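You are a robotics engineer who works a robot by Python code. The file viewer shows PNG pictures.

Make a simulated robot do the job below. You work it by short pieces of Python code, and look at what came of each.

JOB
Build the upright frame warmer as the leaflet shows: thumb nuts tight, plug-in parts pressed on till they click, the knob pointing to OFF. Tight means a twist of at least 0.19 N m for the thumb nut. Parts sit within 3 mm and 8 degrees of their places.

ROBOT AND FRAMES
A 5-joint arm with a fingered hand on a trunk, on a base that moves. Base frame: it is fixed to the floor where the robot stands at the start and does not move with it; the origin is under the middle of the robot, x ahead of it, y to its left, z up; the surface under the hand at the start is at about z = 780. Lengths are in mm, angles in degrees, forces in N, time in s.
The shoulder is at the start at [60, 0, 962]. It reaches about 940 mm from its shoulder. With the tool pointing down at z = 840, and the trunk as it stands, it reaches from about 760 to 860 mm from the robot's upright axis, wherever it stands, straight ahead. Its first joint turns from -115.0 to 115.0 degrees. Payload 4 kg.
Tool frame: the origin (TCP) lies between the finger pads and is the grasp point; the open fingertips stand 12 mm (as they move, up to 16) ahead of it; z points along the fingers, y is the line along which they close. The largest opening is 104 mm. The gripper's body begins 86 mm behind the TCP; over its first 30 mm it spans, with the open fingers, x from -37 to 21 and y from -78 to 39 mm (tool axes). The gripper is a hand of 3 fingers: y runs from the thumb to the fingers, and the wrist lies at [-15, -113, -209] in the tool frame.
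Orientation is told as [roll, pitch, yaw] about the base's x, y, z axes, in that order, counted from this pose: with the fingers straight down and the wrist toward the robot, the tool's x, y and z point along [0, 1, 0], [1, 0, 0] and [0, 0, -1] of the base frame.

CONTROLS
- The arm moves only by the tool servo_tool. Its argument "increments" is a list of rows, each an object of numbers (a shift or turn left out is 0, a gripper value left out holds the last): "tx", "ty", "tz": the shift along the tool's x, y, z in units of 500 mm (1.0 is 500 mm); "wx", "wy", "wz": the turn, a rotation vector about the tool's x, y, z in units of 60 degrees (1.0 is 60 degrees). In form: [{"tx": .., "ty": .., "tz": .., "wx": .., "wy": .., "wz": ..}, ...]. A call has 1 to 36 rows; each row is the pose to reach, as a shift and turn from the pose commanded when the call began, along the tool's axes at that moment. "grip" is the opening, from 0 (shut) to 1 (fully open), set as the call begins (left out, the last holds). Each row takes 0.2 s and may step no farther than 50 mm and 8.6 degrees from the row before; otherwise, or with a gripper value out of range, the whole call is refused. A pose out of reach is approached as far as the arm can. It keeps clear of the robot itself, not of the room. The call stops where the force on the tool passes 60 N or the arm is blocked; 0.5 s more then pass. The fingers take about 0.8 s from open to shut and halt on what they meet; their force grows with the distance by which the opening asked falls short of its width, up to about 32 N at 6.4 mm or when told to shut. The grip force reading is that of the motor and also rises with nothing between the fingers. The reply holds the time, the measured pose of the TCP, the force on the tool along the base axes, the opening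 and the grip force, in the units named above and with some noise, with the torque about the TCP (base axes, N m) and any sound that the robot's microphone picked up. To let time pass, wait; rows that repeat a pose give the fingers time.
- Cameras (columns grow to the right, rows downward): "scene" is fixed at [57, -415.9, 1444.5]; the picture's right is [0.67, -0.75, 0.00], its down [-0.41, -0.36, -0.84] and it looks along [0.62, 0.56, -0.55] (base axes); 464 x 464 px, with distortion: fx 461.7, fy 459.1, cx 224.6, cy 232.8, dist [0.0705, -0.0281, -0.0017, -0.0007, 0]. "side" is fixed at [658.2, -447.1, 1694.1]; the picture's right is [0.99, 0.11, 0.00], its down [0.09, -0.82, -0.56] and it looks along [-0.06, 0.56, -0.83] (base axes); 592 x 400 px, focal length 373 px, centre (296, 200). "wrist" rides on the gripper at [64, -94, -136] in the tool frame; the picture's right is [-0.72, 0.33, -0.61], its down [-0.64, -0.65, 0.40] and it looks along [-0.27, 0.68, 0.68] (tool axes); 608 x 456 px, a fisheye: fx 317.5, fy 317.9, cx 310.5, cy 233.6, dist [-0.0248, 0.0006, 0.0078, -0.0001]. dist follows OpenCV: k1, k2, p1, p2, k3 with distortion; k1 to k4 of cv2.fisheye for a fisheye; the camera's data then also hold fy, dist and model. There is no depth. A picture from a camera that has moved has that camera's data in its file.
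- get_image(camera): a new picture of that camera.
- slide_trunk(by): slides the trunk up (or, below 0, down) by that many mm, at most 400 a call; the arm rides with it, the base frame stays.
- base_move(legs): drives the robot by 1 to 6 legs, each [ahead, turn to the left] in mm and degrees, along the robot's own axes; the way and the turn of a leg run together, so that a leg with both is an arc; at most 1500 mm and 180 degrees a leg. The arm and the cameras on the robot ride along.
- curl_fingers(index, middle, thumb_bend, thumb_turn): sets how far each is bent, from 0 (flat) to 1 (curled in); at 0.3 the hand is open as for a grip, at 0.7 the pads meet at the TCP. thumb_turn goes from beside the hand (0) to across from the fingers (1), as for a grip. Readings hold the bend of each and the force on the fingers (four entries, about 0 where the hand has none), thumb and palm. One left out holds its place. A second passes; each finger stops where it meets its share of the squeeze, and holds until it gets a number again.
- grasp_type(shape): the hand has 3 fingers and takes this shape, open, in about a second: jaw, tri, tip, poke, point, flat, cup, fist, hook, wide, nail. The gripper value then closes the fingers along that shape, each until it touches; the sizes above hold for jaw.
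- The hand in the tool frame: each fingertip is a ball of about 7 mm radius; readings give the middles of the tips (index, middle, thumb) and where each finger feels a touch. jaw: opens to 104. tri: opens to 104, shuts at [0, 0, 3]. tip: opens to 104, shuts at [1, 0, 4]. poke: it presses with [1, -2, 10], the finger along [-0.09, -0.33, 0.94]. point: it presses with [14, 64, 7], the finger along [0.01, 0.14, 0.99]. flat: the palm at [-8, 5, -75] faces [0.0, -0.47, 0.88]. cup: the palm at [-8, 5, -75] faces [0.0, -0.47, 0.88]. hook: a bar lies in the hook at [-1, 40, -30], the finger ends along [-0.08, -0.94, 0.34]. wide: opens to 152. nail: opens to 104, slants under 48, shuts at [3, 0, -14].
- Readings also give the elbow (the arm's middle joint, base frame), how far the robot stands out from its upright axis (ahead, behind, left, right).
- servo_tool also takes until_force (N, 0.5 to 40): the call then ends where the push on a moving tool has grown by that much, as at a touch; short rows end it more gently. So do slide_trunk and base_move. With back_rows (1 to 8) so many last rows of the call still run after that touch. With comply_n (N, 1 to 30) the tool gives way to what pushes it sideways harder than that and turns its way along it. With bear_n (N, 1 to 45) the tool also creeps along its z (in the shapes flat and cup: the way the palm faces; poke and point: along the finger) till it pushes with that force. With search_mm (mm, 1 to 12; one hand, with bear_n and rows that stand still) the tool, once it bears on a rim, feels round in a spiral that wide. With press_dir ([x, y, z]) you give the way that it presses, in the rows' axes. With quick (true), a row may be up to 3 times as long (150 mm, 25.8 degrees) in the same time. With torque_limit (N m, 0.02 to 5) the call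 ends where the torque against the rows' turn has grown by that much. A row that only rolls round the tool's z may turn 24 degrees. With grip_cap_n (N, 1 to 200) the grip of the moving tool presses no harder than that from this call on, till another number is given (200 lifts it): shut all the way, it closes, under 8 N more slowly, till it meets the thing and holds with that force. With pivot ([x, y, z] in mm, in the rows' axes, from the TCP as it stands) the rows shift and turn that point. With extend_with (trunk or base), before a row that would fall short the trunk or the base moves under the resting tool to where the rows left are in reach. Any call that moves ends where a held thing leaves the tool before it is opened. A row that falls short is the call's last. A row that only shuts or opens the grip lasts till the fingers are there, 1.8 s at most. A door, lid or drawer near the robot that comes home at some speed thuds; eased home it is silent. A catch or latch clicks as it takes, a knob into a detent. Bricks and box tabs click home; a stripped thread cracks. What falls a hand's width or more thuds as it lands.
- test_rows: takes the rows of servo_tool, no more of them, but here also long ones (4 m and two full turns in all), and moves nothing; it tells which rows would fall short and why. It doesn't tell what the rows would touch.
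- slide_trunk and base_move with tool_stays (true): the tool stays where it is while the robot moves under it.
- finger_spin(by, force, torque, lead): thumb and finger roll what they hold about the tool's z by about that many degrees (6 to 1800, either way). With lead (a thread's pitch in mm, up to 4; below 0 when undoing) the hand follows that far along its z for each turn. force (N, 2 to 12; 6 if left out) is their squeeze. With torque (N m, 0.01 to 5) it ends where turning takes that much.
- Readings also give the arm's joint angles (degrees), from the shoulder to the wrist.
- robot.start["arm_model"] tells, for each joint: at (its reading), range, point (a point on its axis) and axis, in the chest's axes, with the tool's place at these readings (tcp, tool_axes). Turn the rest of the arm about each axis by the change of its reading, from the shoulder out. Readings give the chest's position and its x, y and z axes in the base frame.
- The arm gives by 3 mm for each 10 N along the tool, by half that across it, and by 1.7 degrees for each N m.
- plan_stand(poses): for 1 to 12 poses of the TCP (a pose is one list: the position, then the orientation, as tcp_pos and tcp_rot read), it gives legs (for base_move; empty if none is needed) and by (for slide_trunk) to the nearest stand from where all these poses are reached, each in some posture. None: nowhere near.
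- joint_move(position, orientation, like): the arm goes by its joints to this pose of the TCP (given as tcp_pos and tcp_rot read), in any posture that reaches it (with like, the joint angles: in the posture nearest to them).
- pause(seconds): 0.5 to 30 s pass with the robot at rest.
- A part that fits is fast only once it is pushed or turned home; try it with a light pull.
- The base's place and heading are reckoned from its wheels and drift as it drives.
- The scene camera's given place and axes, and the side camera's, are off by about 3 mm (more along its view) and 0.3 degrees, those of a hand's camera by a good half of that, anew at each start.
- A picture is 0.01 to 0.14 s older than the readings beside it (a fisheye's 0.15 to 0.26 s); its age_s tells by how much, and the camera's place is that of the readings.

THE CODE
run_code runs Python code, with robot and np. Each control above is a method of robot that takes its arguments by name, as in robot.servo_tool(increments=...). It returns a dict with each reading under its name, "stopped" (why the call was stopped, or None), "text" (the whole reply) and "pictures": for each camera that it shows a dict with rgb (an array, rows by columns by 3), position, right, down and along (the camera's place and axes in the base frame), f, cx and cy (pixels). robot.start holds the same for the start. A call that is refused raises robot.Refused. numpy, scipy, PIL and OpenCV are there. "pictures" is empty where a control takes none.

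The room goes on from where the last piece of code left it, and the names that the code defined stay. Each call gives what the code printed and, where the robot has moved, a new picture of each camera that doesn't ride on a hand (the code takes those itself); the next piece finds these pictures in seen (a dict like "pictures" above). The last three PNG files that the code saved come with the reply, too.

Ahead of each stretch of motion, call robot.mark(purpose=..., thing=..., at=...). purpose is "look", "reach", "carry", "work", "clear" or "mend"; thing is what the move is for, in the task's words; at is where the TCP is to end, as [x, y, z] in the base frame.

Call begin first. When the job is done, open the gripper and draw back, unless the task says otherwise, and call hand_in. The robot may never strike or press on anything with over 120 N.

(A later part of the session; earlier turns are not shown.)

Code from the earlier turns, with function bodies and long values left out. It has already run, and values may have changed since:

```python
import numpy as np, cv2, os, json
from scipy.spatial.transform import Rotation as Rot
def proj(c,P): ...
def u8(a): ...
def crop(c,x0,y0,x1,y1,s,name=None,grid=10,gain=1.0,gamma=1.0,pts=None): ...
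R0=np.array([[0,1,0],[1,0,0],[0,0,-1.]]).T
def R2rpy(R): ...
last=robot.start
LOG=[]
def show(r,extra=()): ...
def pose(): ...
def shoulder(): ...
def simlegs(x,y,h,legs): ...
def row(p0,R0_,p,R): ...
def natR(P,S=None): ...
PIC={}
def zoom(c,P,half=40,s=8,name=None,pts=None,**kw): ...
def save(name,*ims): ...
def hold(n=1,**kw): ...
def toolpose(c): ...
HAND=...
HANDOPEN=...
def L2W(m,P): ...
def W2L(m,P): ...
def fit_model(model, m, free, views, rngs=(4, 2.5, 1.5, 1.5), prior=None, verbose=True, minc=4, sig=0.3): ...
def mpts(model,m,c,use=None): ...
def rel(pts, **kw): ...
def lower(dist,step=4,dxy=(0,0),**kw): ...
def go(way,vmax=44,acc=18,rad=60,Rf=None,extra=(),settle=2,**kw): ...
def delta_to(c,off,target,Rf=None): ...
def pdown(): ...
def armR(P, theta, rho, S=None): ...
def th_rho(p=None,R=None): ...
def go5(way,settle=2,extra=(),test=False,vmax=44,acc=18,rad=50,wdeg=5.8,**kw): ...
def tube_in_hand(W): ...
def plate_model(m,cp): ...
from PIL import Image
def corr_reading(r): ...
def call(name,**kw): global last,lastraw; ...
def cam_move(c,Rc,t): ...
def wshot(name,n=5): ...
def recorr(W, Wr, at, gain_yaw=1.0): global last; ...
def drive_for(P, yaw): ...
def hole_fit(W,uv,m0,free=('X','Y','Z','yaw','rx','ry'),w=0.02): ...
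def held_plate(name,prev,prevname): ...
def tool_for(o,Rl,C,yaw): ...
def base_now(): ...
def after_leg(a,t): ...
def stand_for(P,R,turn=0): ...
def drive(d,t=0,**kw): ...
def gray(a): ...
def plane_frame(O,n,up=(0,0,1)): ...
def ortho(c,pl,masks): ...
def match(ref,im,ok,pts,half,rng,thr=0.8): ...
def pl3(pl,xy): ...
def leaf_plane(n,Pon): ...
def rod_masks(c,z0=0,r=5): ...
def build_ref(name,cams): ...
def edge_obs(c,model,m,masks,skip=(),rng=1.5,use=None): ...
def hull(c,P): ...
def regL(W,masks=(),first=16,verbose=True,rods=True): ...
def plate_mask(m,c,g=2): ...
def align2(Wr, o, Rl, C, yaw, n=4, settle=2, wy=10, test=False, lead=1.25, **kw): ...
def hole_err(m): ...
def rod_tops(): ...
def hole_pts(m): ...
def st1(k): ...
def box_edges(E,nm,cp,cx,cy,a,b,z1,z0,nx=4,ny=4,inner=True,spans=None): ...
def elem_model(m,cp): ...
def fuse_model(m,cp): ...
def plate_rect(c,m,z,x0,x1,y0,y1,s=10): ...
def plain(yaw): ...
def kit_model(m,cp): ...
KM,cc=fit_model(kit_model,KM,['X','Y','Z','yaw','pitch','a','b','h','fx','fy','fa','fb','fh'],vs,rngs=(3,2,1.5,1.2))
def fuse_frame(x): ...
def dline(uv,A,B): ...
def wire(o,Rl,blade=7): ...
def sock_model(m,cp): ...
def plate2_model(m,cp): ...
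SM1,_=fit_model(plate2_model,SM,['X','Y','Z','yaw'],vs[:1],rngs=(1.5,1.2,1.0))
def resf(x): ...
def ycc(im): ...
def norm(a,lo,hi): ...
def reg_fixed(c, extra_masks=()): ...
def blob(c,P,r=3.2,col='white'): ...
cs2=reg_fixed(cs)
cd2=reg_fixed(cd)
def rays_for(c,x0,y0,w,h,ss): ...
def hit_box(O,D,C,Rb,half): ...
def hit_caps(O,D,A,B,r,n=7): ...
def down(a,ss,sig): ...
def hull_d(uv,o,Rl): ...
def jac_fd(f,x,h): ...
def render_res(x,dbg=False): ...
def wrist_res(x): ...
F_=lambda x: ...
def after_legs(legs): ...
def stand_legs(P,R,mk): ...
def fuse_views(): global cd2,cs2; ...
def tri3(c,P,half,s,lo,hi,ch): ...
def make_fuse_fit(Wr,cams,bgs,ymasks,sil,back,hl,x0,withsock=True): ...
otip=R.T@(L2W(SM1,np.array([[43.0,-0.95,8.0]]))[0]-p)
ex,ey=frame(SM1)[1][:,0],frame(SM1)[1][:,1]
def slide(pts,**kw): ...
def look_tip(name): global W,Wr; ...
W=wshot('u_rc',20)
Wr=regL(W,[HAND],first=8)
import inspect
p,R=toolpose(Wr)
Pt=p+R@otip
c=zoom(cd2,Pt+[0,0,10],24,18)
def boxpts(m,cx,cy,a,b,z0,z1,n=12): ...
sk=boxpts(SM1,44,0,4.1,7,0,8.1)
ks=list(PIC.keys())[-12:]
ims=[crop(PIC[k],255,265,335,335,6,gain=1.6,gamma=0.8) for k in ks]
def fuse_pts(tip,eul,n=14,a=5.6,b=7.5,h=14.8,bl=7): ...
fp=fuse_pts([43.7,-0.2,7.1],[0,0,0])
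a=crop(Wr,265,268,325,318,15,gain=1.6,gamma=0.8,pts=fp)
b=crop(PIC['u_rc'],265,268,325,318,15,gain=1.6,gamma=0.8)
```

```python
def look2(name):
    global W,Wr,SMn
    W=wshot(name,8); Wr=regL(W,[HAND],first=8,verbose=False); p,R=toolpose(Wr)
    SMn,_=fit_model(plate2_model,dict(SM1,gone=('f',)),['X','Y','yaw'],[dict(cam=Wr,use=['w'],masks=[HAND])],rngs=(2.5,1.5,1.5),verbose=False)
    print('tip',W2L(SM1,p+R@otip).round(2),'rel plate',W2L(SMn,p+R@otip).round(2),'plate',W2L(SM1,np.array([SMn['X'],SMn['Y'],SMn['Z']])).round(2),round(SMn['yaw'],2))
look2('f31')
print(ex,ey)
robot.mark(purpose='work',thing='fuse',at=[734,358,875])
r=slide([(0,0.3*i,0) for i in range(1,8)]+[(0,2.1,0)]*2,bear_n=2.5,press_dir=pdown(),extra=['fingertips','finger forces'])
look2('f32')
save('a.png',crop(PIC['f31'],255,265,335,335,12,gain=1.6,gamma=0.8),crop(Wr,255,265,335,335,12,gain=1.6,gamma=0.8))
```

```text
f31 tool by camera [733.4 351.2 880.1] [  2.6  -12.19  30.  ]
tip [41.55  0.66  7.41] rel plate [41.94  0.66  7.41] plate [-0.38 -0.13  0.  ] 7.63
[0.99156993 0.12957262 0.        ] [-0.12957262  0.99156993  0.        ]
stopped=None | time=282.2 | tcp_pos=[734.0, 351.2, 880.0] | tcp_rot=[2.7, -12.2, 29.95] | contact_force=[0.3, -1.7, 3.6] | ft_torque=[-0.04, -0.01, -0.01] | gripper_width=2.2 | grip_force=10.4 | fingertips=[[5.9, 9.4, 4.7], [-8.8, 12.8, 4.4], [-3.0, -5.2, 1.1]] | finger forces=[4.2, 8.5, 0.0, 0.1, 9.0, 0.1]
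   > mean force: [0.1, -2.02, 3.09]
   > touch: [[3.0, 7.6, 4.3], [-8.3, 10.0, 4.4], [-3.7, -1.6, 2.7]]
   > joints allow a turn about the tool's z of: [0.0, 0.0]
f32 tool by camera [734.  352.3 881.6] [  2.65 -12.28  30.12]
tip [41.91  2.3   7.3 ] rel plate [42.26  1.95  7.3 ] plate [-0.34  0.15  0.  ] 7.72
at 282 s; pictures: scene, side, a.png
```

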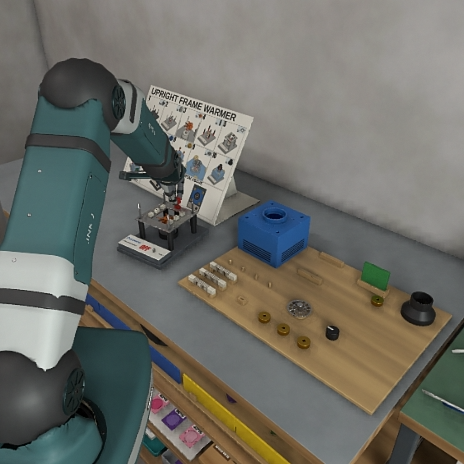

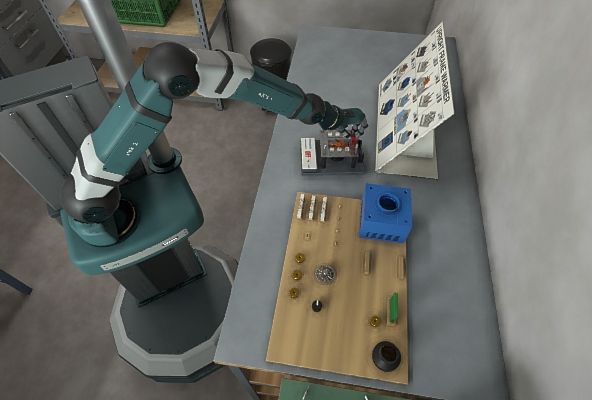

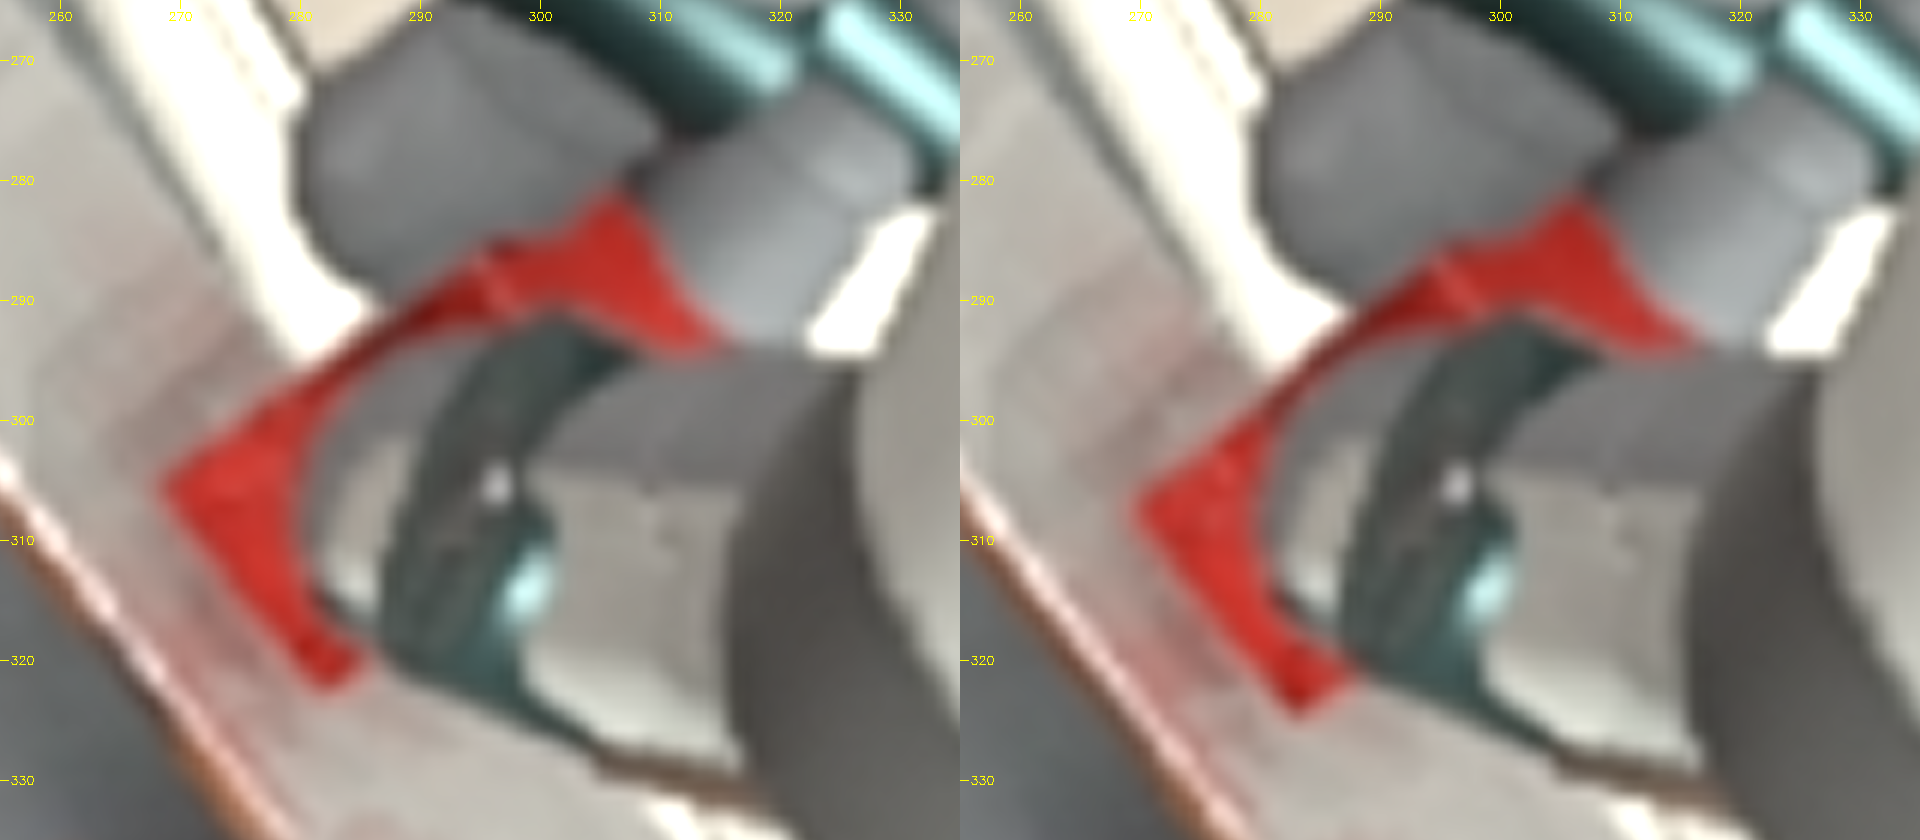

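```python
for i,(n,kw,r) in enumerate(LOG):
    if any(w in r['text'] for w in ('snap','click','thud')):
        for n2,kw2,r2 in LOG[max(0,i-3):i+1]:
            print(i,n2,{k:v for k,v in kw2.items() if k not in('increments','press_dir')},r2['tcp_pos'],r2['contact_force'],r2['stopped'],[l for l in r2['text'].split('\n') if 'sound' in l or 'heard' in l])
r=slide([(0,-0.3,0),(0,-0.6,0)]+[(0,-0.6,0)]*5,bear_n=10,press_dir=pdown(),extra=['fingertips','finger forces'])
look2('f33')
save('a.png',crop(PIC['f32'],255,265,335,335,12,gain=1.6,gamma=0.8),crop(Wr,255,265,335,335,12,gain=1.6,gamma=0.8))
```

```text
30 servo_tool {'bear_n': 20, 'search_mm': 2.5} [695.4, 347.6, 861.7] [-1.9, -1.3, 7.0] None []
30 servo_tool {'bear_n': 6} [697.4, 345.6, 862.6] [-3.6, 2.5, 6.0] None []
30 servo_tool {'bear_n': 6} [701.9, 343.4, 854.4] [-0.3, 2.4, 1.7] None []
30 servo_tool {'until_force': 24} [702.9, 342.1, 851.9] [-0.9, -0.5, 24.2] None ['heard: snap']
stopped=None | time=283.8 | tcp_pos=[733.6, 351.0, 878.6] | tcp_rot=[2.6, -12.3, 30.05] | contact_force=[0.2, -0.8, 10.7] | ft_torque=[-0.01, -0.03, -0.03] | gripper_width=2.1 | grip_force=12.4 | fingertips=[[5.9, 9.4, 4.7], [-8.8, 12.8, 4.4], [-3.0, -5.2, 1.1]] | finger forces=[4.6, 9.6, 0.0, 0.0, 10.7, 0.0]
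   > mean force: [0.23, -1.03, 8.99]
   > touch: [[2.9, 7.7, 3.8], [-8.6, 10.0, 3.8], [-2.9, -0.3, 1.7]]
   > joints allow a turn about the tool's z of: [0.0, 0.0]
f33 tool by camera [733.7 350.8 879.2] [  2.62 -12.25  30.07]
tip [41.87  1.92  6.22] rel plate [42.18  1.61  6.22] plate [-0.3   0.07  0.  ] 7.77
at 284 s; pictures: scene, side, a.png
```

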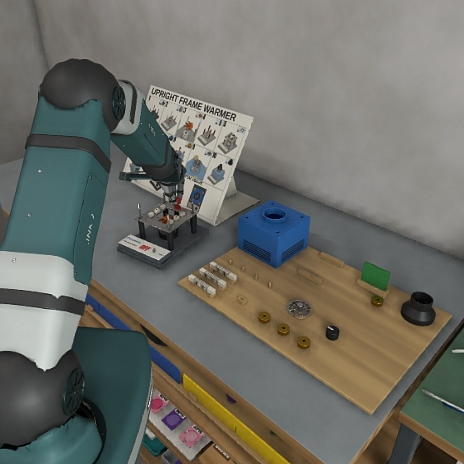

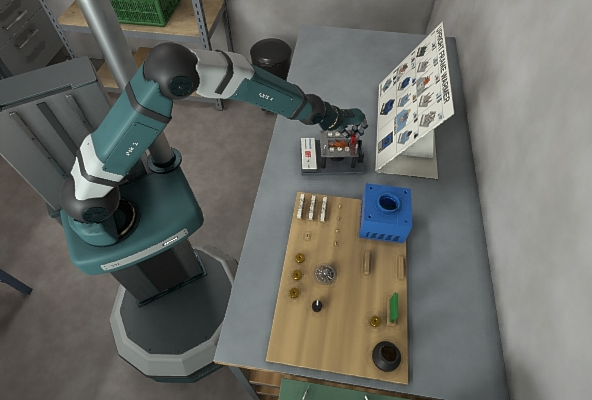

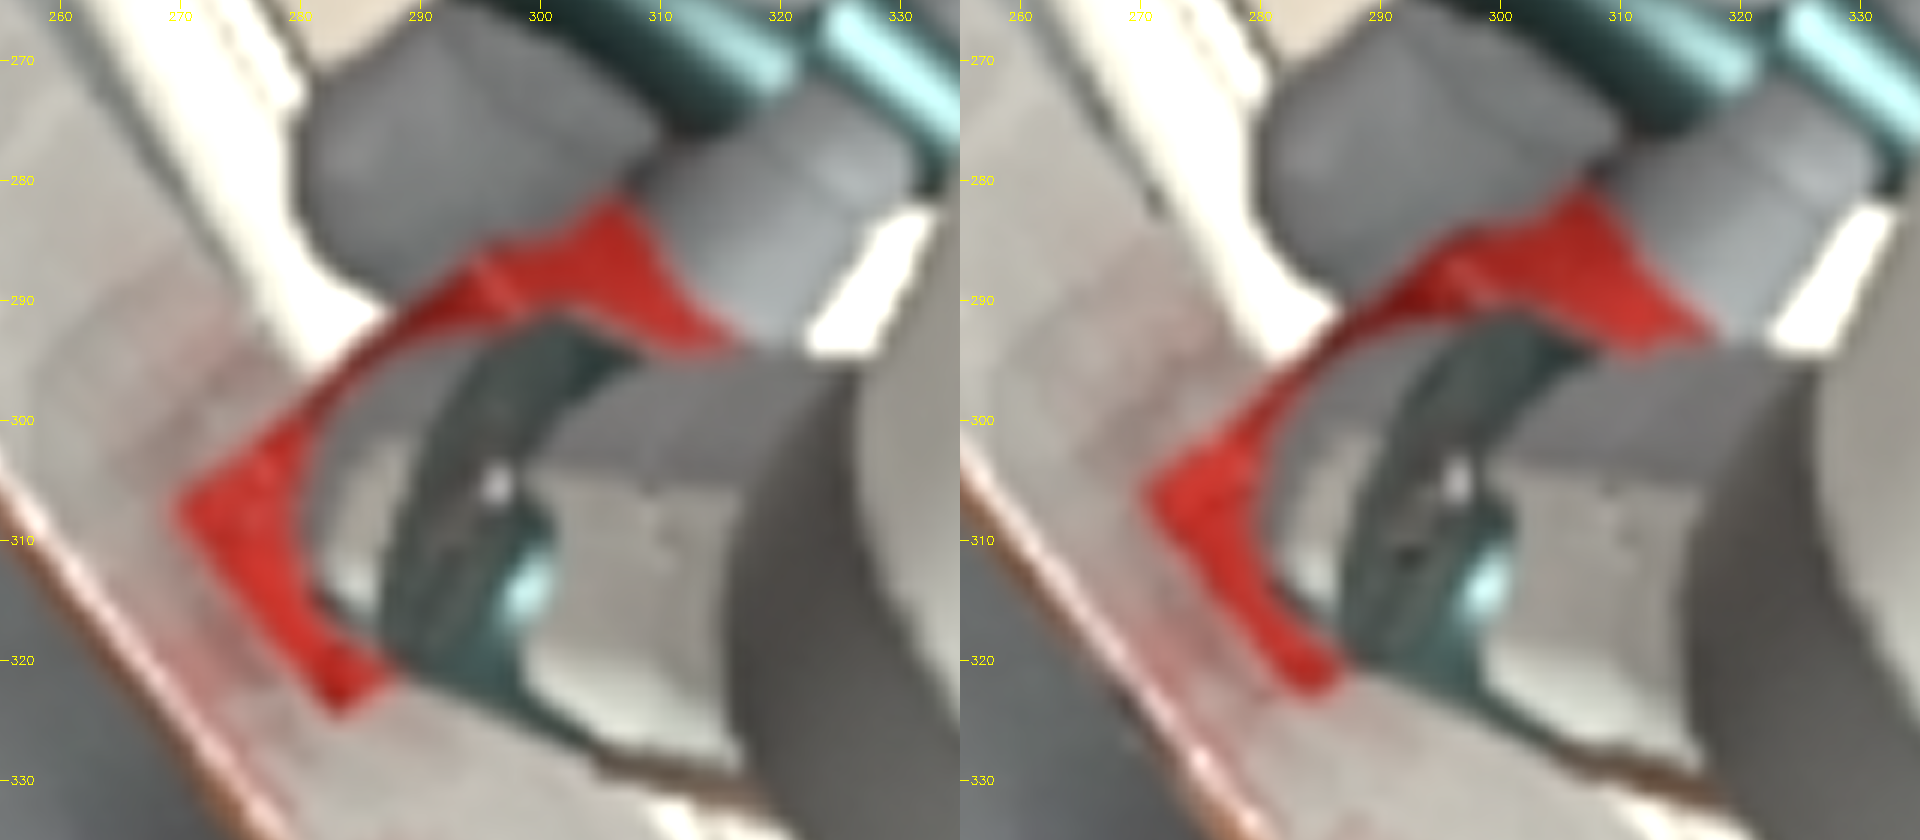

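```python
def wig(seq,off=None,test=False,**kw):
    # seq: (dtheta,drho[,dx,dy,dz]) from now; the point off (tool axes) stays, but for the shift in plate axes
    off=otip if off is None else np.asarray(off,float)
    pm,Rm=pose(); x0=th_rho(); A0=armR(pm,*x0); T=pm+Rm@off; rows=[]
    for q in seq:
        q=list(q)+[0]*(5-len(q)); Rn=Rm; Tq=T+ex*q[2]+ey*q[3]+np.array([0,0,q[4]])
        for _ in range(3): pn=Tq-Rn@off; Rn=armR(pn,x0[0]+q[0],x0[1]+q[1])@A0.T@Rm
        rows.append(row(pm,Rm,Tq-Rn@off,Rn))
    Rz=Rot.from_euler('z',7.5,degrees=True).as_matrix()
    print('turn in plate axes',np.degrees(Rz.T@Rot.from_matrix(Rn@Rm.T).as_rotvec()).round(1))
    if test: print(robot.test_rows(increments=rows)['text']); return
    r=call('servo_tool',increments=rows,**kw); show(r,['fingertips','finger forces']); return r
wig([(0,7)],test=True); wig([(4,0)],test=True)
r=wig([(0,0,0,0,0.8),(0,0,0,0,1.6)]+[(0,i,0,0,1.6) for i in range(1,8)]+[(0,7,0,0,1.6)]*2,bear_n=3.5,press_dir=pdown())
look2('f34')
save('a.png',crop(PIC['f33'],255,265,335,335,12,gain=1.6,gamma=0.8),crop(Wr,255,265,335,335,12,gain=1.6,gamma=0.8))
```

```text
turn in plate axes [ 4.8  2.3 -5. ]
every row is in reach
fingertips at the last pose, as now bent (base frame): [[741.0, 368.0, 871.0], [751.0, 357.0, 870.0], [730.0, 354.0, 871.0]]
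turn in plate axes [ 1.7 -3.6 -0. ]
every row is in reach
fingertips at the last pose, as now bent (base frame): [[738.0, 369.0, 871.0], [749.0, 358.0, 872.0], [729.0, 354.0, 871.0]]
turn in plate axes [ 4.8  2.3 -5. ]
stopped=None | time=286.2 | tcp_pos=[734.7, 350.6, 874.7] | tcp_rot=[8.0, -11.6, 23.85] | contact_force=[-0.1, 0.3, 3.2] | ft_torque=[-0.04, -0.02, 0.0] | gripper_width=2.2 | grip_force=11.6 | fingertips=[[5.9, 9.4, 4.7], [-8.8, 12.8, 4.4], [-3.0, -5.2, 1.1]] | finger forces=[5.7, 8.9, 0.0, 0.0, 9.0, 0.1]
   > mean force: [-0.13, 0.44, 4.21]
   > touch: [[2.9, 8.5, 1.8], [-8.1, 9.5, 4.1], [-3.5, -1.1, 2.2]]
   > joints allow a turn about the tool's z of: [0.0, 0.0]
   > heard: snap
f34 tool by camera [733.6 349.5 875.1] [  7.98 -11.52  23.97]
tip [41.67  2.97  1.05] rel plate [41.59  3.04  1.05] plate [ 0.07 -0.01  0.  ] 7.37
at 286 s; pictures: scene, side, a.png
```

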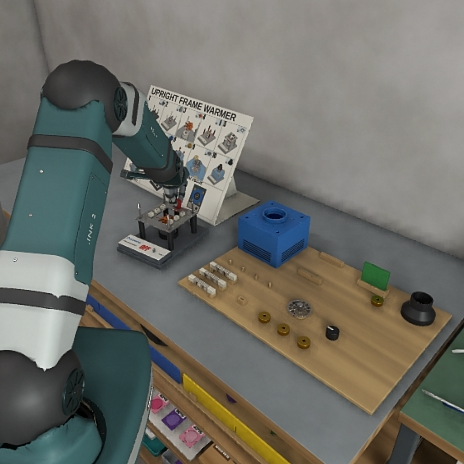

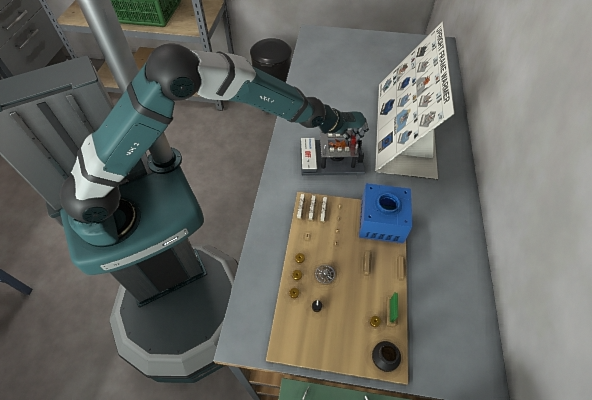

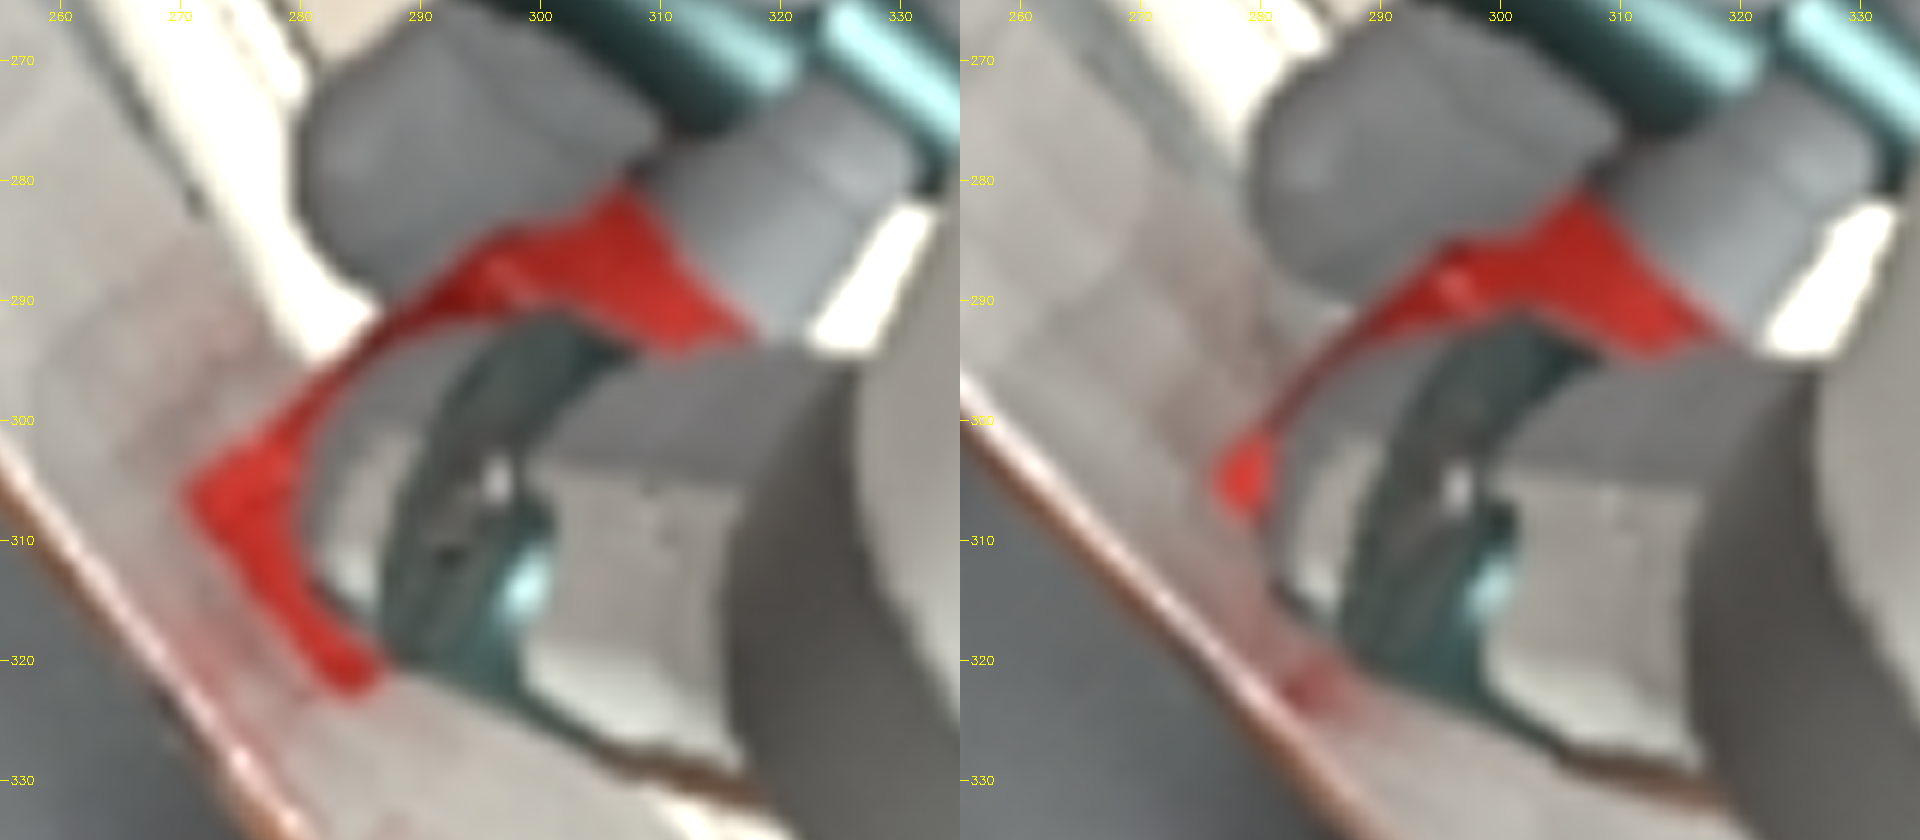

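```python
print(list(PIC.keys()))
print(KM)
E1=L2W(KM,np.array([-KM['pitch'],0,0]))
best=[]
for k,c in PIC.items():
    if 'tcp' not in c: continue
    uv=proj(c,L2W(KM,np.array([0,0,0.]))); d=np.linalg.norm(c['position']-E1)
    if 30<uv[0]<580 and 30<uv[1]<430 and d<330: best.append((round(d),k,uv.round()))
print(sorted(best,key=lambda b:b[0]))
ims=[zoom(PIC[k],L2W(KM,np.array([0,0,0.])),90,5) for d,k,uv in sorted(best,key=lambda b:b[0])[:2]]
save('a.png',*ims)
```

```text
['m_hover', 'm_low', 'm_grip', 'm_carry', 'm_ring', 'm_pre', 'm_in', 'm_in2', 'm_done', 'f_hover', 'f_low', 'f_low2', 'f_grip', 'f_grip2', 'f_lift', 'f_lift2', 'f_pre', 'f_touch', 'f_touch2', 'f_s', 'f_m1', 'f_m2', 'f_m3', 'f_done', 'd1', 'd2', 'd3', 'd4', 'd5', 'd6', 'd7', 'd8', 'd9', 'd10', 'd11', 'd12', 'd13', 's0h', 's0g', 's0p', 's0q', 's0r', 's1h', 's1p', 's1q', 's2h', 's2p', 's2q', 's3h', 's3p', 's3q', 'p_h', 'p_l', 'p_g', 'p_c', 'p_g2', 'p_g3', 'p_g4', 'p_g5', 'p_g6', 'p_g7', 'p_g8', 'p_g9', 'p_c2', 'p_r', 'p_s', 'p_t', 'p_u', 'p_u_r', 'u_h', 'u_g', 'u_c', 'u_r', 'u_r2', 'u_r3', 'u_r4', 'u_r5', 'u_r6', 'u_r7', 'u_r8', 'u_r9', 'u_r4r', 'u_r5r', 'u_r6r', 'u_r7r', 'u_r8r', 'u_r9r', 'u_ra', 'u_rb', 'u_rc', 'u_rd', 'u_re', 'u_rf', 'u_rg', 'u_rh', 'u_ri', 'f30', 'f31', 'f32', 'f33', 'f34']
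{'X': np.float64(636.34574326224), 'Y': np.float64(130.5251237903724), 'Z': np.float64(810.1379722938959), 'yaw': np.float64(-2.6189186212116864), 'pitch': np.float64(32.9673911336865), 'a': np.float64(4.820562269483874), 'b': np.float64(37.744713949890794), 'h': np.float64(10.886944185157924), 'fx': np.float64(-1.9078325237161555), 'fy': np.float64(-89.54026044193937), 'fa': np.float64(5.76105256603262), 'fb': np.float64(7.624231056995202), 'fh': np.float64(14.665277906210346)}
[(158, 'u_g', array([175., 189.])), (195, 'd8', array([44., 78.])), (195, 'd9', array([44., 78.])), (195, 'u_h', array([157., 222.])), (199, 's2h', array([136., 392.])), (199, 's3h', array([ 81., 375.])), (205, 's1h', array([194., 409.])), (217, 's0h', array([247., 424.])), (251, 'd7', array([ 43., 144.])), (265, 'p_c2', array([166., 421.]))]
at 286 s; pictures: a.png
```

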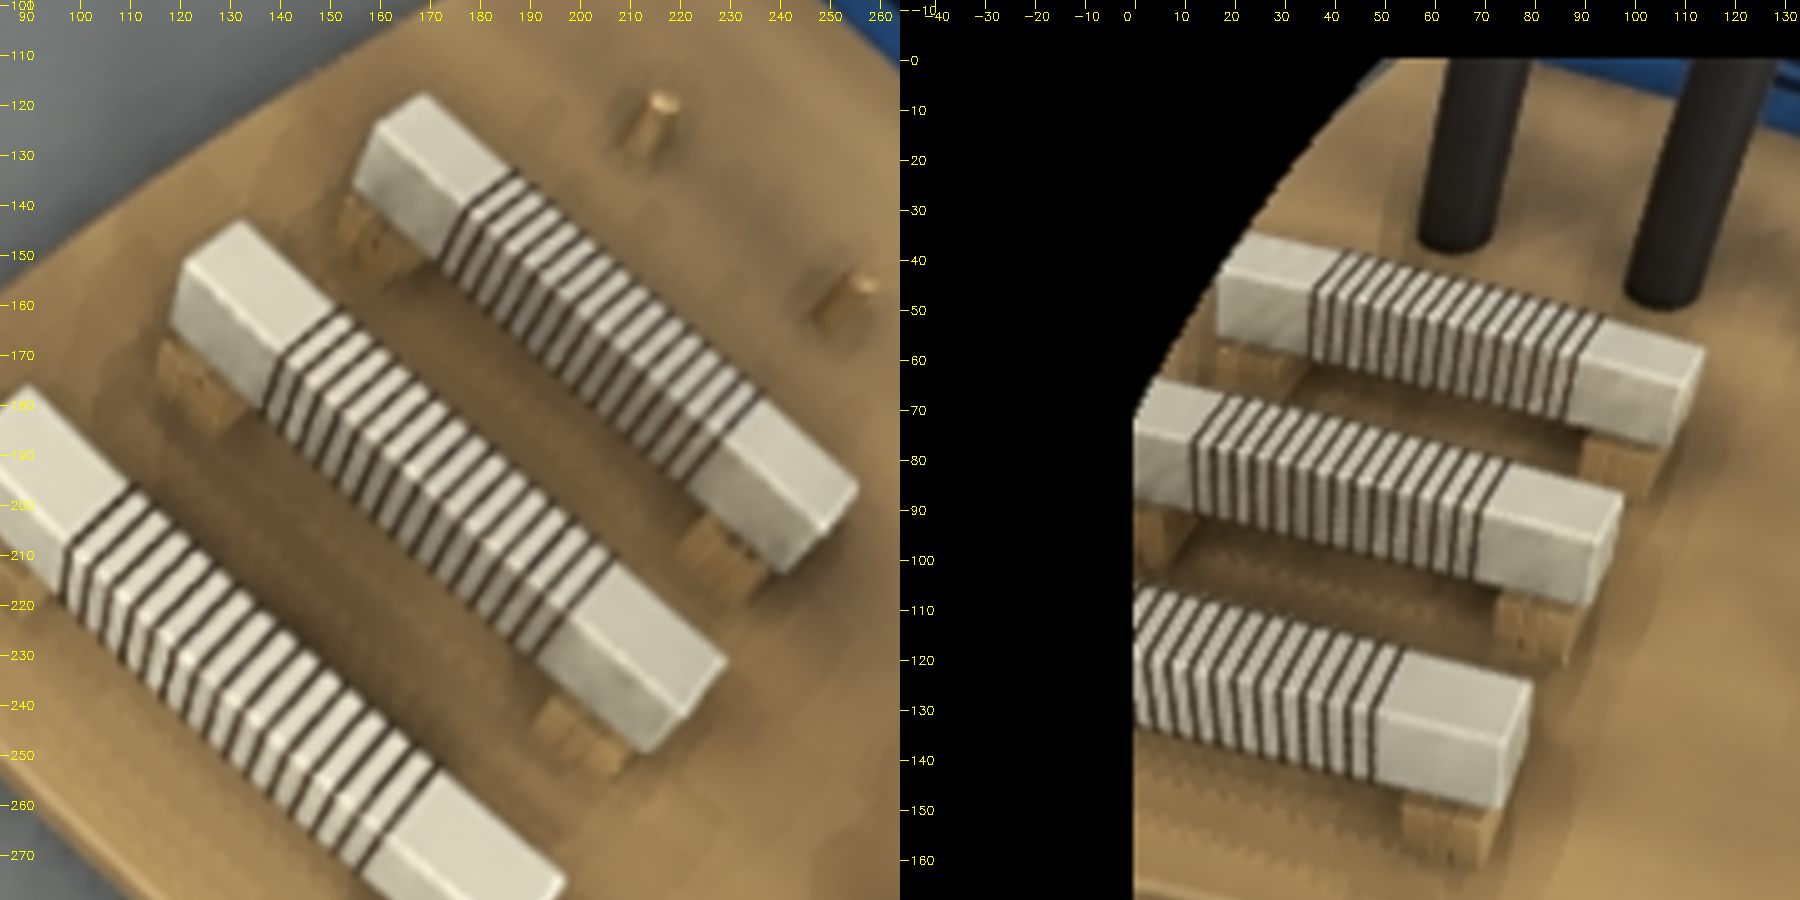

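```python
def elem_grip(j,yoff,depth=4.0,pitch=8,KMx=None):
    m=KMx or KM
    Rg=Rot.from_euler('z',m['yaw'],degrees=True).as_matrix()@Rot.from_euler('y',-pitch,degrees=True).as_matrix()@R0
    G=L2W(m,np.array([(j-1)*m['pitch'],yoff,-depth]))
    return G-Rg@np.array([0,0,3.5]),Rg
Pg,Rg=elem_grip(0,25)
print(Pg,R2rpy(Rg))
d,x,H0,S2=stand_for(Pg+[0,0,50],Rg,-30)
print(d,x,H0,S2, np.linalg.norm((Pg-S2)[:2]))
c,h=base_now()
for f in np.linspace(0,1,6):
    xx,yy,hh=simlegs(c[0],c[1],h,[[d*f,-30*f]]); print(round(xx),round(yy),round(hh,1),(np.array([xx,yy,c[2]])+Rot.from_euler('z',hh-h,degrees=True).as_matrix()@(H0-c)).round())
p,_=pose(); t0=th_rho(); print(p,t0)
way=[[p[0]-2,p[1],p[2]+55,*t0],[H0[0]+20,H0[1]+60,930,x[0],x[1]+2],[*H0,*x]]
Q=go5(way,test=True); print(Q.round())
```

```text
[604.06850921 157.02764312 809.60391053] [ 0.         -8.         -2.61891862]
-233.8984642070609 [45.00000002 -0.        ] [643.38723239 228.31511894 859.60391053] [  50.92479309  167.31309209 1032.7       ] 553.2393344176539
125 10 -55.0 [643. 228. 860.]
100 49 -61.0 [639. 213. 860.]
80 91 -67.0 [632. 197. 860.]
64 135 -73.0 [624. 183. 860.]
52 181 -79.0 [615. 169. 860.]
46 227 -85.0 [604. 157. 860.]
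[734.7 350.6 874.7] [49.17893783 10.43274689]
10 every row is in reach
fingertips at the last pose, as now bent (base frame): [[650.0, 245.0, 855.0], [660.0, 233.0, 855.0], [640.0, 231.0, 856.0]]
[[734. 351. 884.  49.  10.]
 [731. 348. 909.  49.  10.]
 [709. 330. 929.  48.   8.]
 [683. 305. 928.  46.   4.]
 [662. 277. 913.  45.   2.]
 [651. 251. 886.  45.   1.]
 [645. 234. 867.  45.   0.]
 [643. 228. 860.  45.  -0.]]
at 286 s; pictures: scene, side
```

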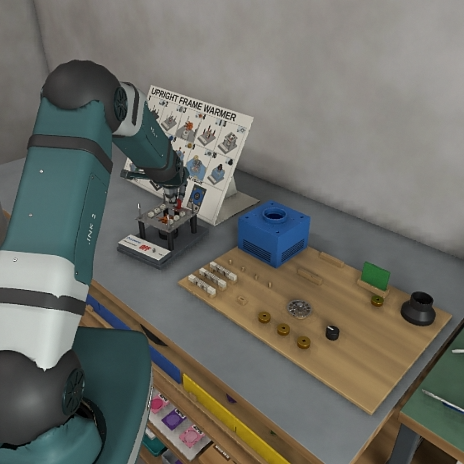

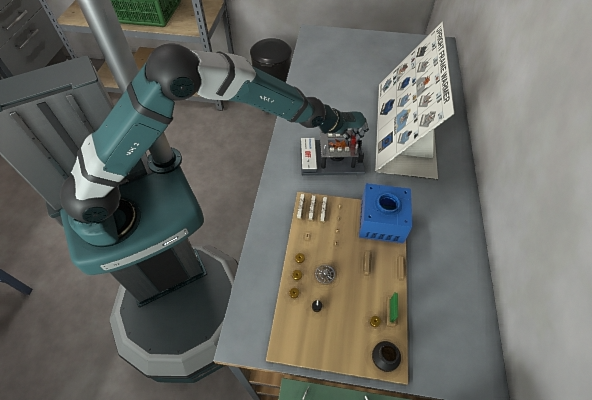

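```python
recorr(W,Wr,pose()[0])
mk=lambda d:[[-160,-30],[d,0]]
d,x,H0,S2,b=stand_legs(Pg+[0,0,55],Rg,mk); print(d,x,H0,S2,b)
robot.mark(purpose='clear',thing='fuse',at=[733,350,930])
r=hold(2,grip=0.26); print(r['shape'],r['bend'])
assert max(r['finger forces'])<1.0
robot.mark(purpose='reach',thing='heater element',at=[float(v) for v in Pg.round()])
p,_=pose(); t0=th_rho()
way=[[p[0]-2,p[1],940,*t0],[H0[0]+8,H0[1]+45,940,x[0],x[1]+2],[*H0,*x]]
Q=go5(way,test=True); print(Q.round())
```

```text
recorr by [ 2.53 -0.17  0.  ] 0.02  total at 700,200: [ 0.9 -7.1  0. ] -0.63
-68.30320494408363 [45.00000002  0.        ] [626.82295536 218.00440844 864.60391053] [  72.55307872  166.32380106 1032.7       ] (np.float64(67.30127427861818), np.float64(226.09351370972263), np.float64(-84.97847012180631))
stopped=None | time=287.6 | tcp_pos=[737.6, 350.3, 872.0] | tcp_rot=[8.1, -11.5, 23.77] | contact_force=[0.0, -0.5, 0.5] | ft_torque=[0.01, 0.01, -0.02] | gripper_width=27.5 | grip_force=0.0 | fingertips=[[8.6, 21.2, 4.0], [-9.3, 20.8, 3.8], [0.0, -20.9, 3.0]] | finger forces=[0.0, 0.0, 0.0, 0.0, 0.0, 0.1]
   > mean force: [-0.36, 0.23, 1.43]
   > joints allow a turn about the tool's z of: [0.0, 0.0]
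tri [0.59, 0.59, 0.59, 1.0]
11 every row is in reach
fingertips at the last pose, as now bent (base frame): [[640.0, 242.0, 865.0], [648.0, 227.0, 865.0], [607.0, 215.0, 860.0]]
[[737. 350. 881.  49.  11.]
 [736. 349. 907.  49.  11.]
 [718. 335. 936.  48.   9.]
 [690. 311. 940.  47.   7.]
 [661. 285. 939.  46.   4.]
 [638. 258. 924.  45.   2.]
 [630. 236. 894.  45.   1.]
 [628. 223. 873.  45.   0.]
 [627. 218. 865.  45.   0.]]
at 288 s; pictures: scene, side
```

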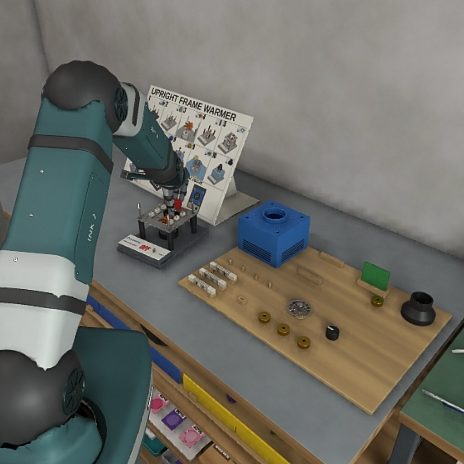

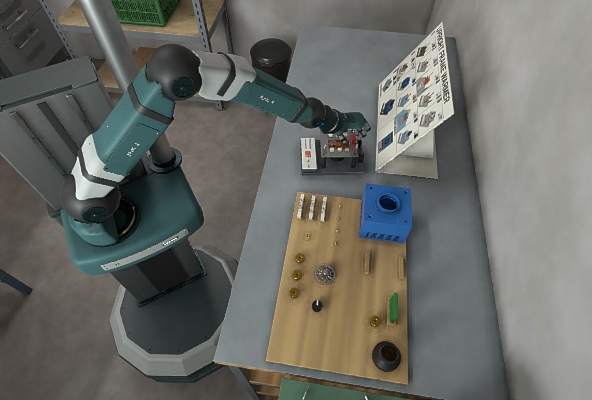

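```python
r=go5(way,settle=0)
r=call('base_move',legs=[[float(a),float(t)] for a,t in mk(d)]); show(r,['robot x, y, heading']); print(shoulder())
W=wshot('e1h',8)
Image.fromarray(u8(W['rgb'])).resize((1216,912)).save('c.png')
```

```text
stopped=None | time=289.9 | tcp_pos=[626.3, 218.0, 866.2] | tcp_rot=[0.1, -7.8, 27.47] | contact_force=[-0.7, -0.3, 0.3] | ft_torque=[-0.01, 0.02, 0.02] | gripper_width=27.4 | grip_force=0.1
   > joints allow a turn about the tool's z of: [0.0, 0.0]
stopped=None | time=292.8 | tcp_pos=[605.1, 154.1, 865.0] | tcp_rot=[0.0, -7.9, -2.83] | contact_force=[-0.5, 0.3, 0.3] | ft_torque=[0.02, 0.02, 0.0] | gripper_width=27.4 | grip_force=0.0 | robot x, y, heading=[66.3, 225.6, -84.4]
[  74.6857505   164.88829548 1032.994     ]
e1h tool by camera [605.1 152.4 865.7] [-0.14 -7.74 -2.81]
at 293 s; pictures: scene, side, c.png
```

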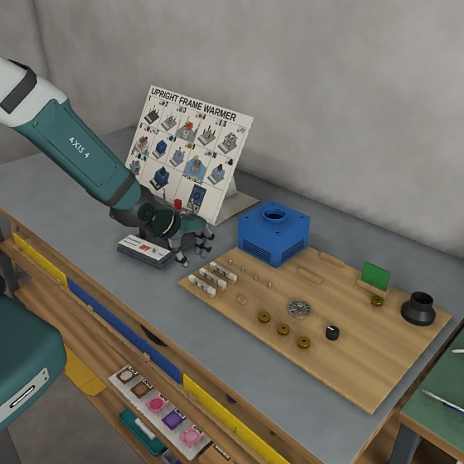

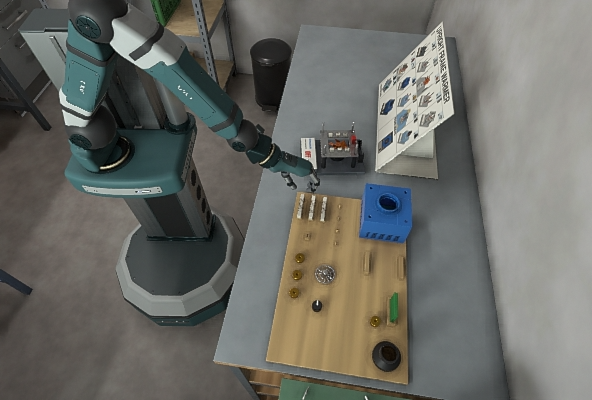

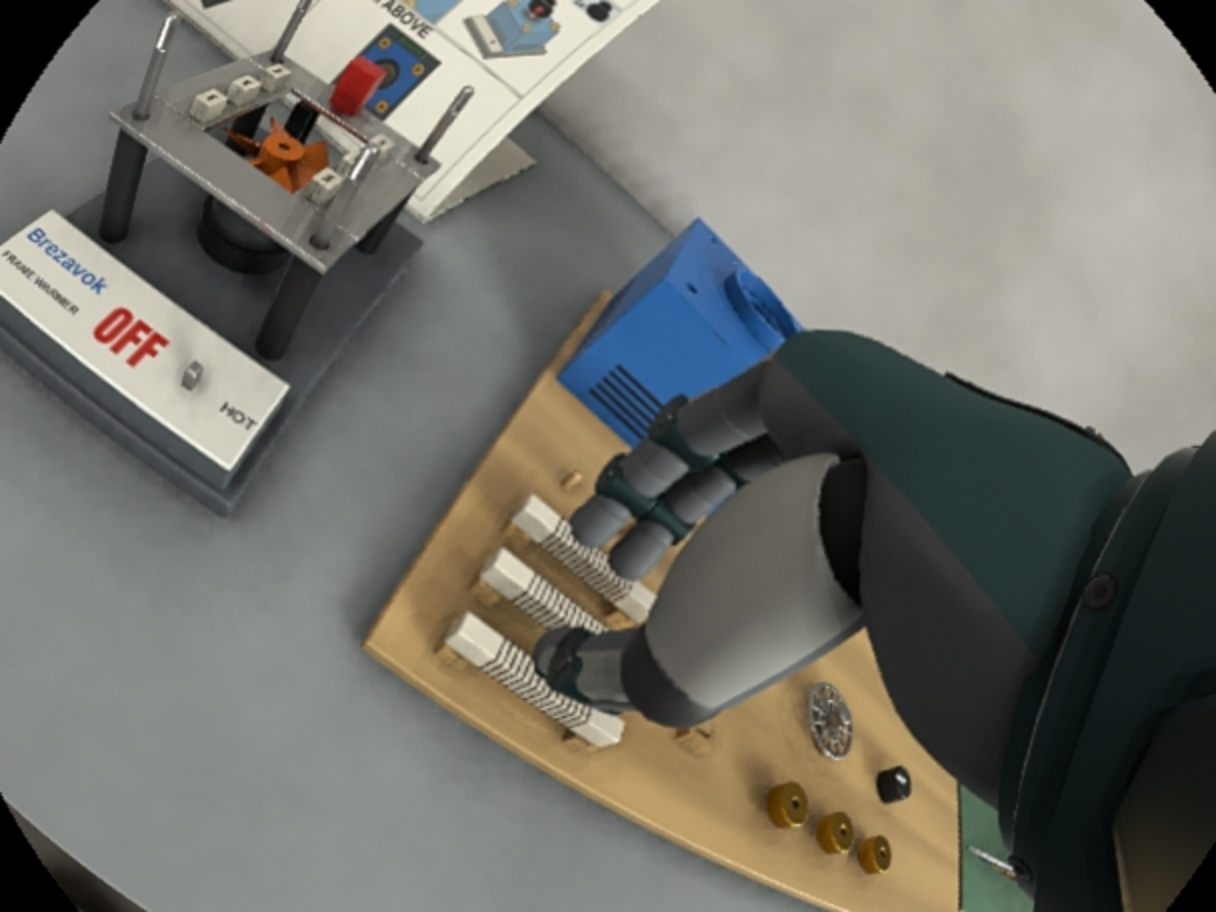

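```python
print(HAND, HANDOPEN)
HT=np.array([(283,258),(300,228),(335,193),(400,160),(608,160),(608,456),(500,456),(440,335),(405,335),(350,368),(310,360),(285,352),(262,335),(268,310),(315,305),(300,292)])
Wr=regL(W,[HT])
fp=fuse_pts([44,0,1.13],[0,0,0])
KM['gone']=('f',)
K2,_=fit_model(kit_model,KM,['X','Y','Z','yaw'],[dict(cam=Wr,masks=[HT])])
a=zoom(Wr,L2W(SM1,np.array([44,0,12.])),30,14,pts=fp); b=zoom(Wr,E1,60,7,pts=mpts(kit_model,K2,Wr) if False else None)
save('a.png',a,b)
```

```text
[[388. 165.]
 [330. 195.]
 [295. 230.]
 [280. 262.]
 [245. 285.]
 [245. 360.]
 [300. 370.]
 [350. 378.]
 [430. 325.]
 [445. 375.]
 [495. 410.]
 [505. 456.]
 [608. 456.]
 [608. 200.]
 [480. 178.]
 [410. 158.]] [[388. 165.]
 [330. 190.]
 [295. 225.]
 [295. 255.]
 [312. 275.]
 [310. 315.]
 [245. 340.]
 [228. 400.]
 [260. 412.]
 [305. 402.]
 [350. 378.]
 [430. 325.]
 [445. 375.]
 [495. 410.]
 [505. 456.]
 [608. 456.]
 [608. 200.]
 [480. 178.]
 [410. 158.]]
regL {'leaf': 10, 'panel': 23} med 0.027 adj [-0.78  2.96  0.84  0.1   0.04  0.39] sd [0.07 0.06 0.2 ] tool [604.32 155.38 866.55] [-0.04 -7.69 -2.44]
{'X': '636.97±0.35', 'Y': '130.31±0.30', 'Z': '810.14±0.49', 'yaw': '-2.74±0.21'}
  view n 74 med 0.1 adj [0. 0. 0. 0. 0. 0.]
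at 293 s; pictures: a.png
```

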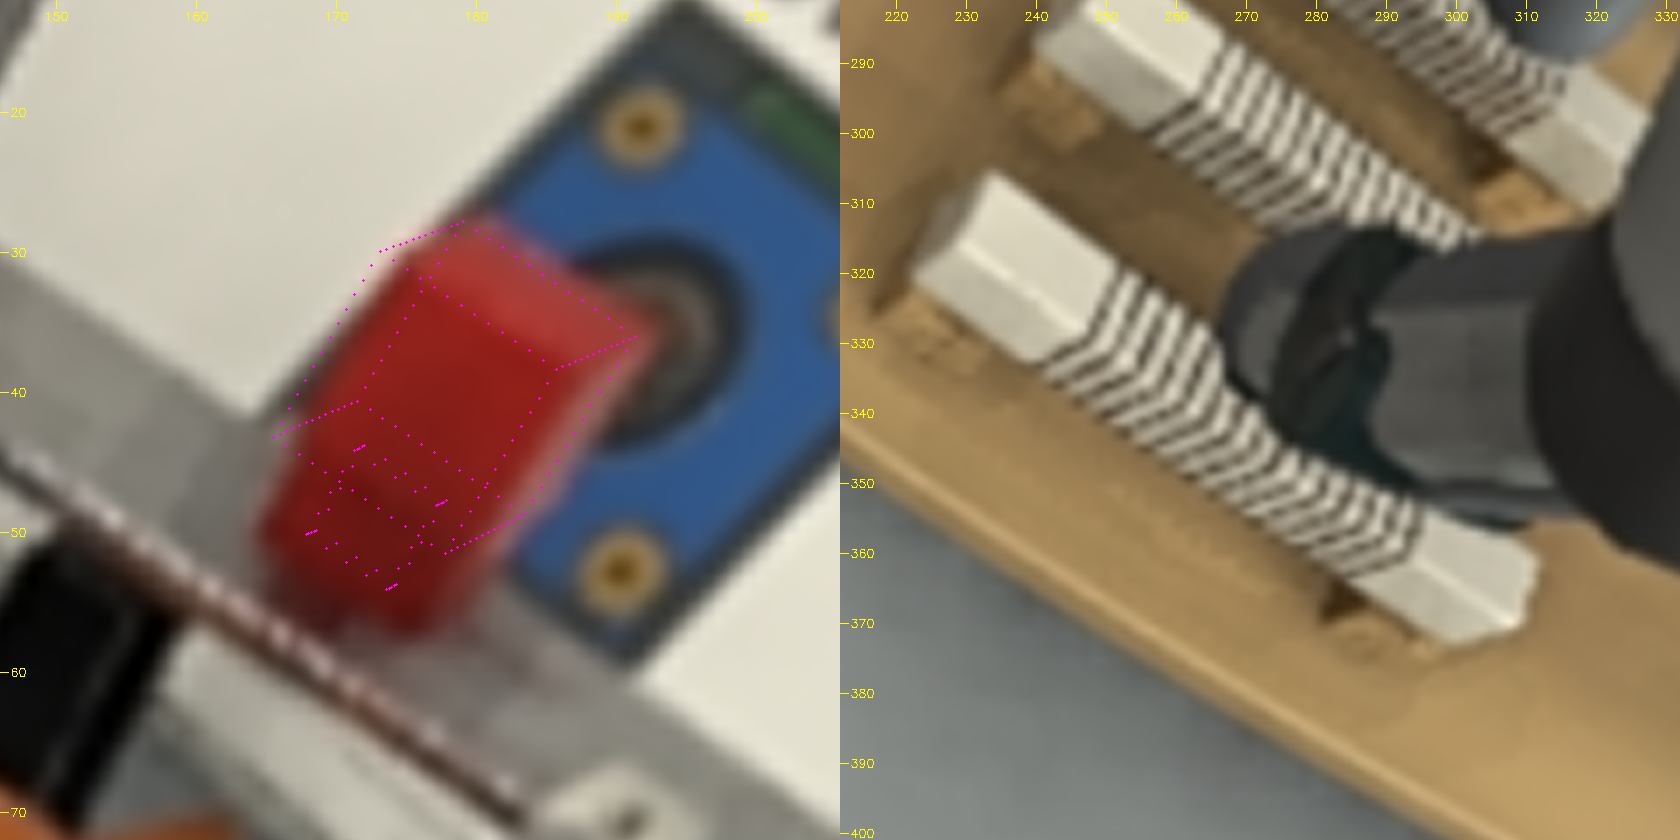

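```python
recorr(W,Wr,E1)
Pg,Rg=elem_grip(0,25,KMx=K2)
p,R=toolpose(Wr); pm,_=pose(); dP=Pg-p; print(dP, th_rho())
t0=th_rho()
robot.mark(purpose='reach',thing='heater element',at=[float(v) for v in Pg.round()])
r=go5([[*(pm+dP+[0,0,25]),t0[0]+0.3,0],[*(pm+dP),t0[0]+0.3,0]],grip=0.19,vmax=18,acc=7,rad=12,extra=['fingertips','finger forces'])
W=wshot('e1l',8); Wr=regL(W,[HAND])
Image.fromarray(u8(W['rgb'])).resize((1216,912)).save('c.png')
print(toolpose(Wr)[0]-Pg)
```

```text
recorr by [-0.69  3.07  0.  ] 0.39  total at 700,200: [-0.2 -3.3  0. ] -0.24
[  0.43113492   1.49695076 -56.93738435] [44.89999162  0.03101977]
stopped=None | time=294.4 | tcp_pos=[604.1, 159.8, 810.1] | tcp_rot=[0.0, -7.9, -2.34] | contact_force=[-0.4, -0.4, -0.6] | ft_torque=[0.04, 0.01, -0.02] | gripper_width=19.7 | grip_force=0.1 | fingertips=[[9.0, 17.3, 3.6], [-9.7, 17.1, 3.7], [0.6, -18.0, 2.3]] | finger forces=[0.1, 0.0, 0.0, 0.0, 0.0, 0.1]
   > mean force: [-0.17, 0.37, -0.11]
   > joints allow a turn about the tool's z of: [0.0, 0.0]
e1l tool by camera [603.8 158.5 810.2] [ 0.02 -7.79 -2.32]
regL {'leaf': 0, 'panel': 22} med 0.011 adj [ 0.44 -2.22 -0.54  0.04  0.24 -0.1 ] sd [0.27 0.08 0.28] tool [604.28 156.23 809.68] [ 0.04 -7.55 -2.43]
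[-0.46407179 -0.64357638  0.07548936]
at 294 s; pictures: scene, side, c.png
```

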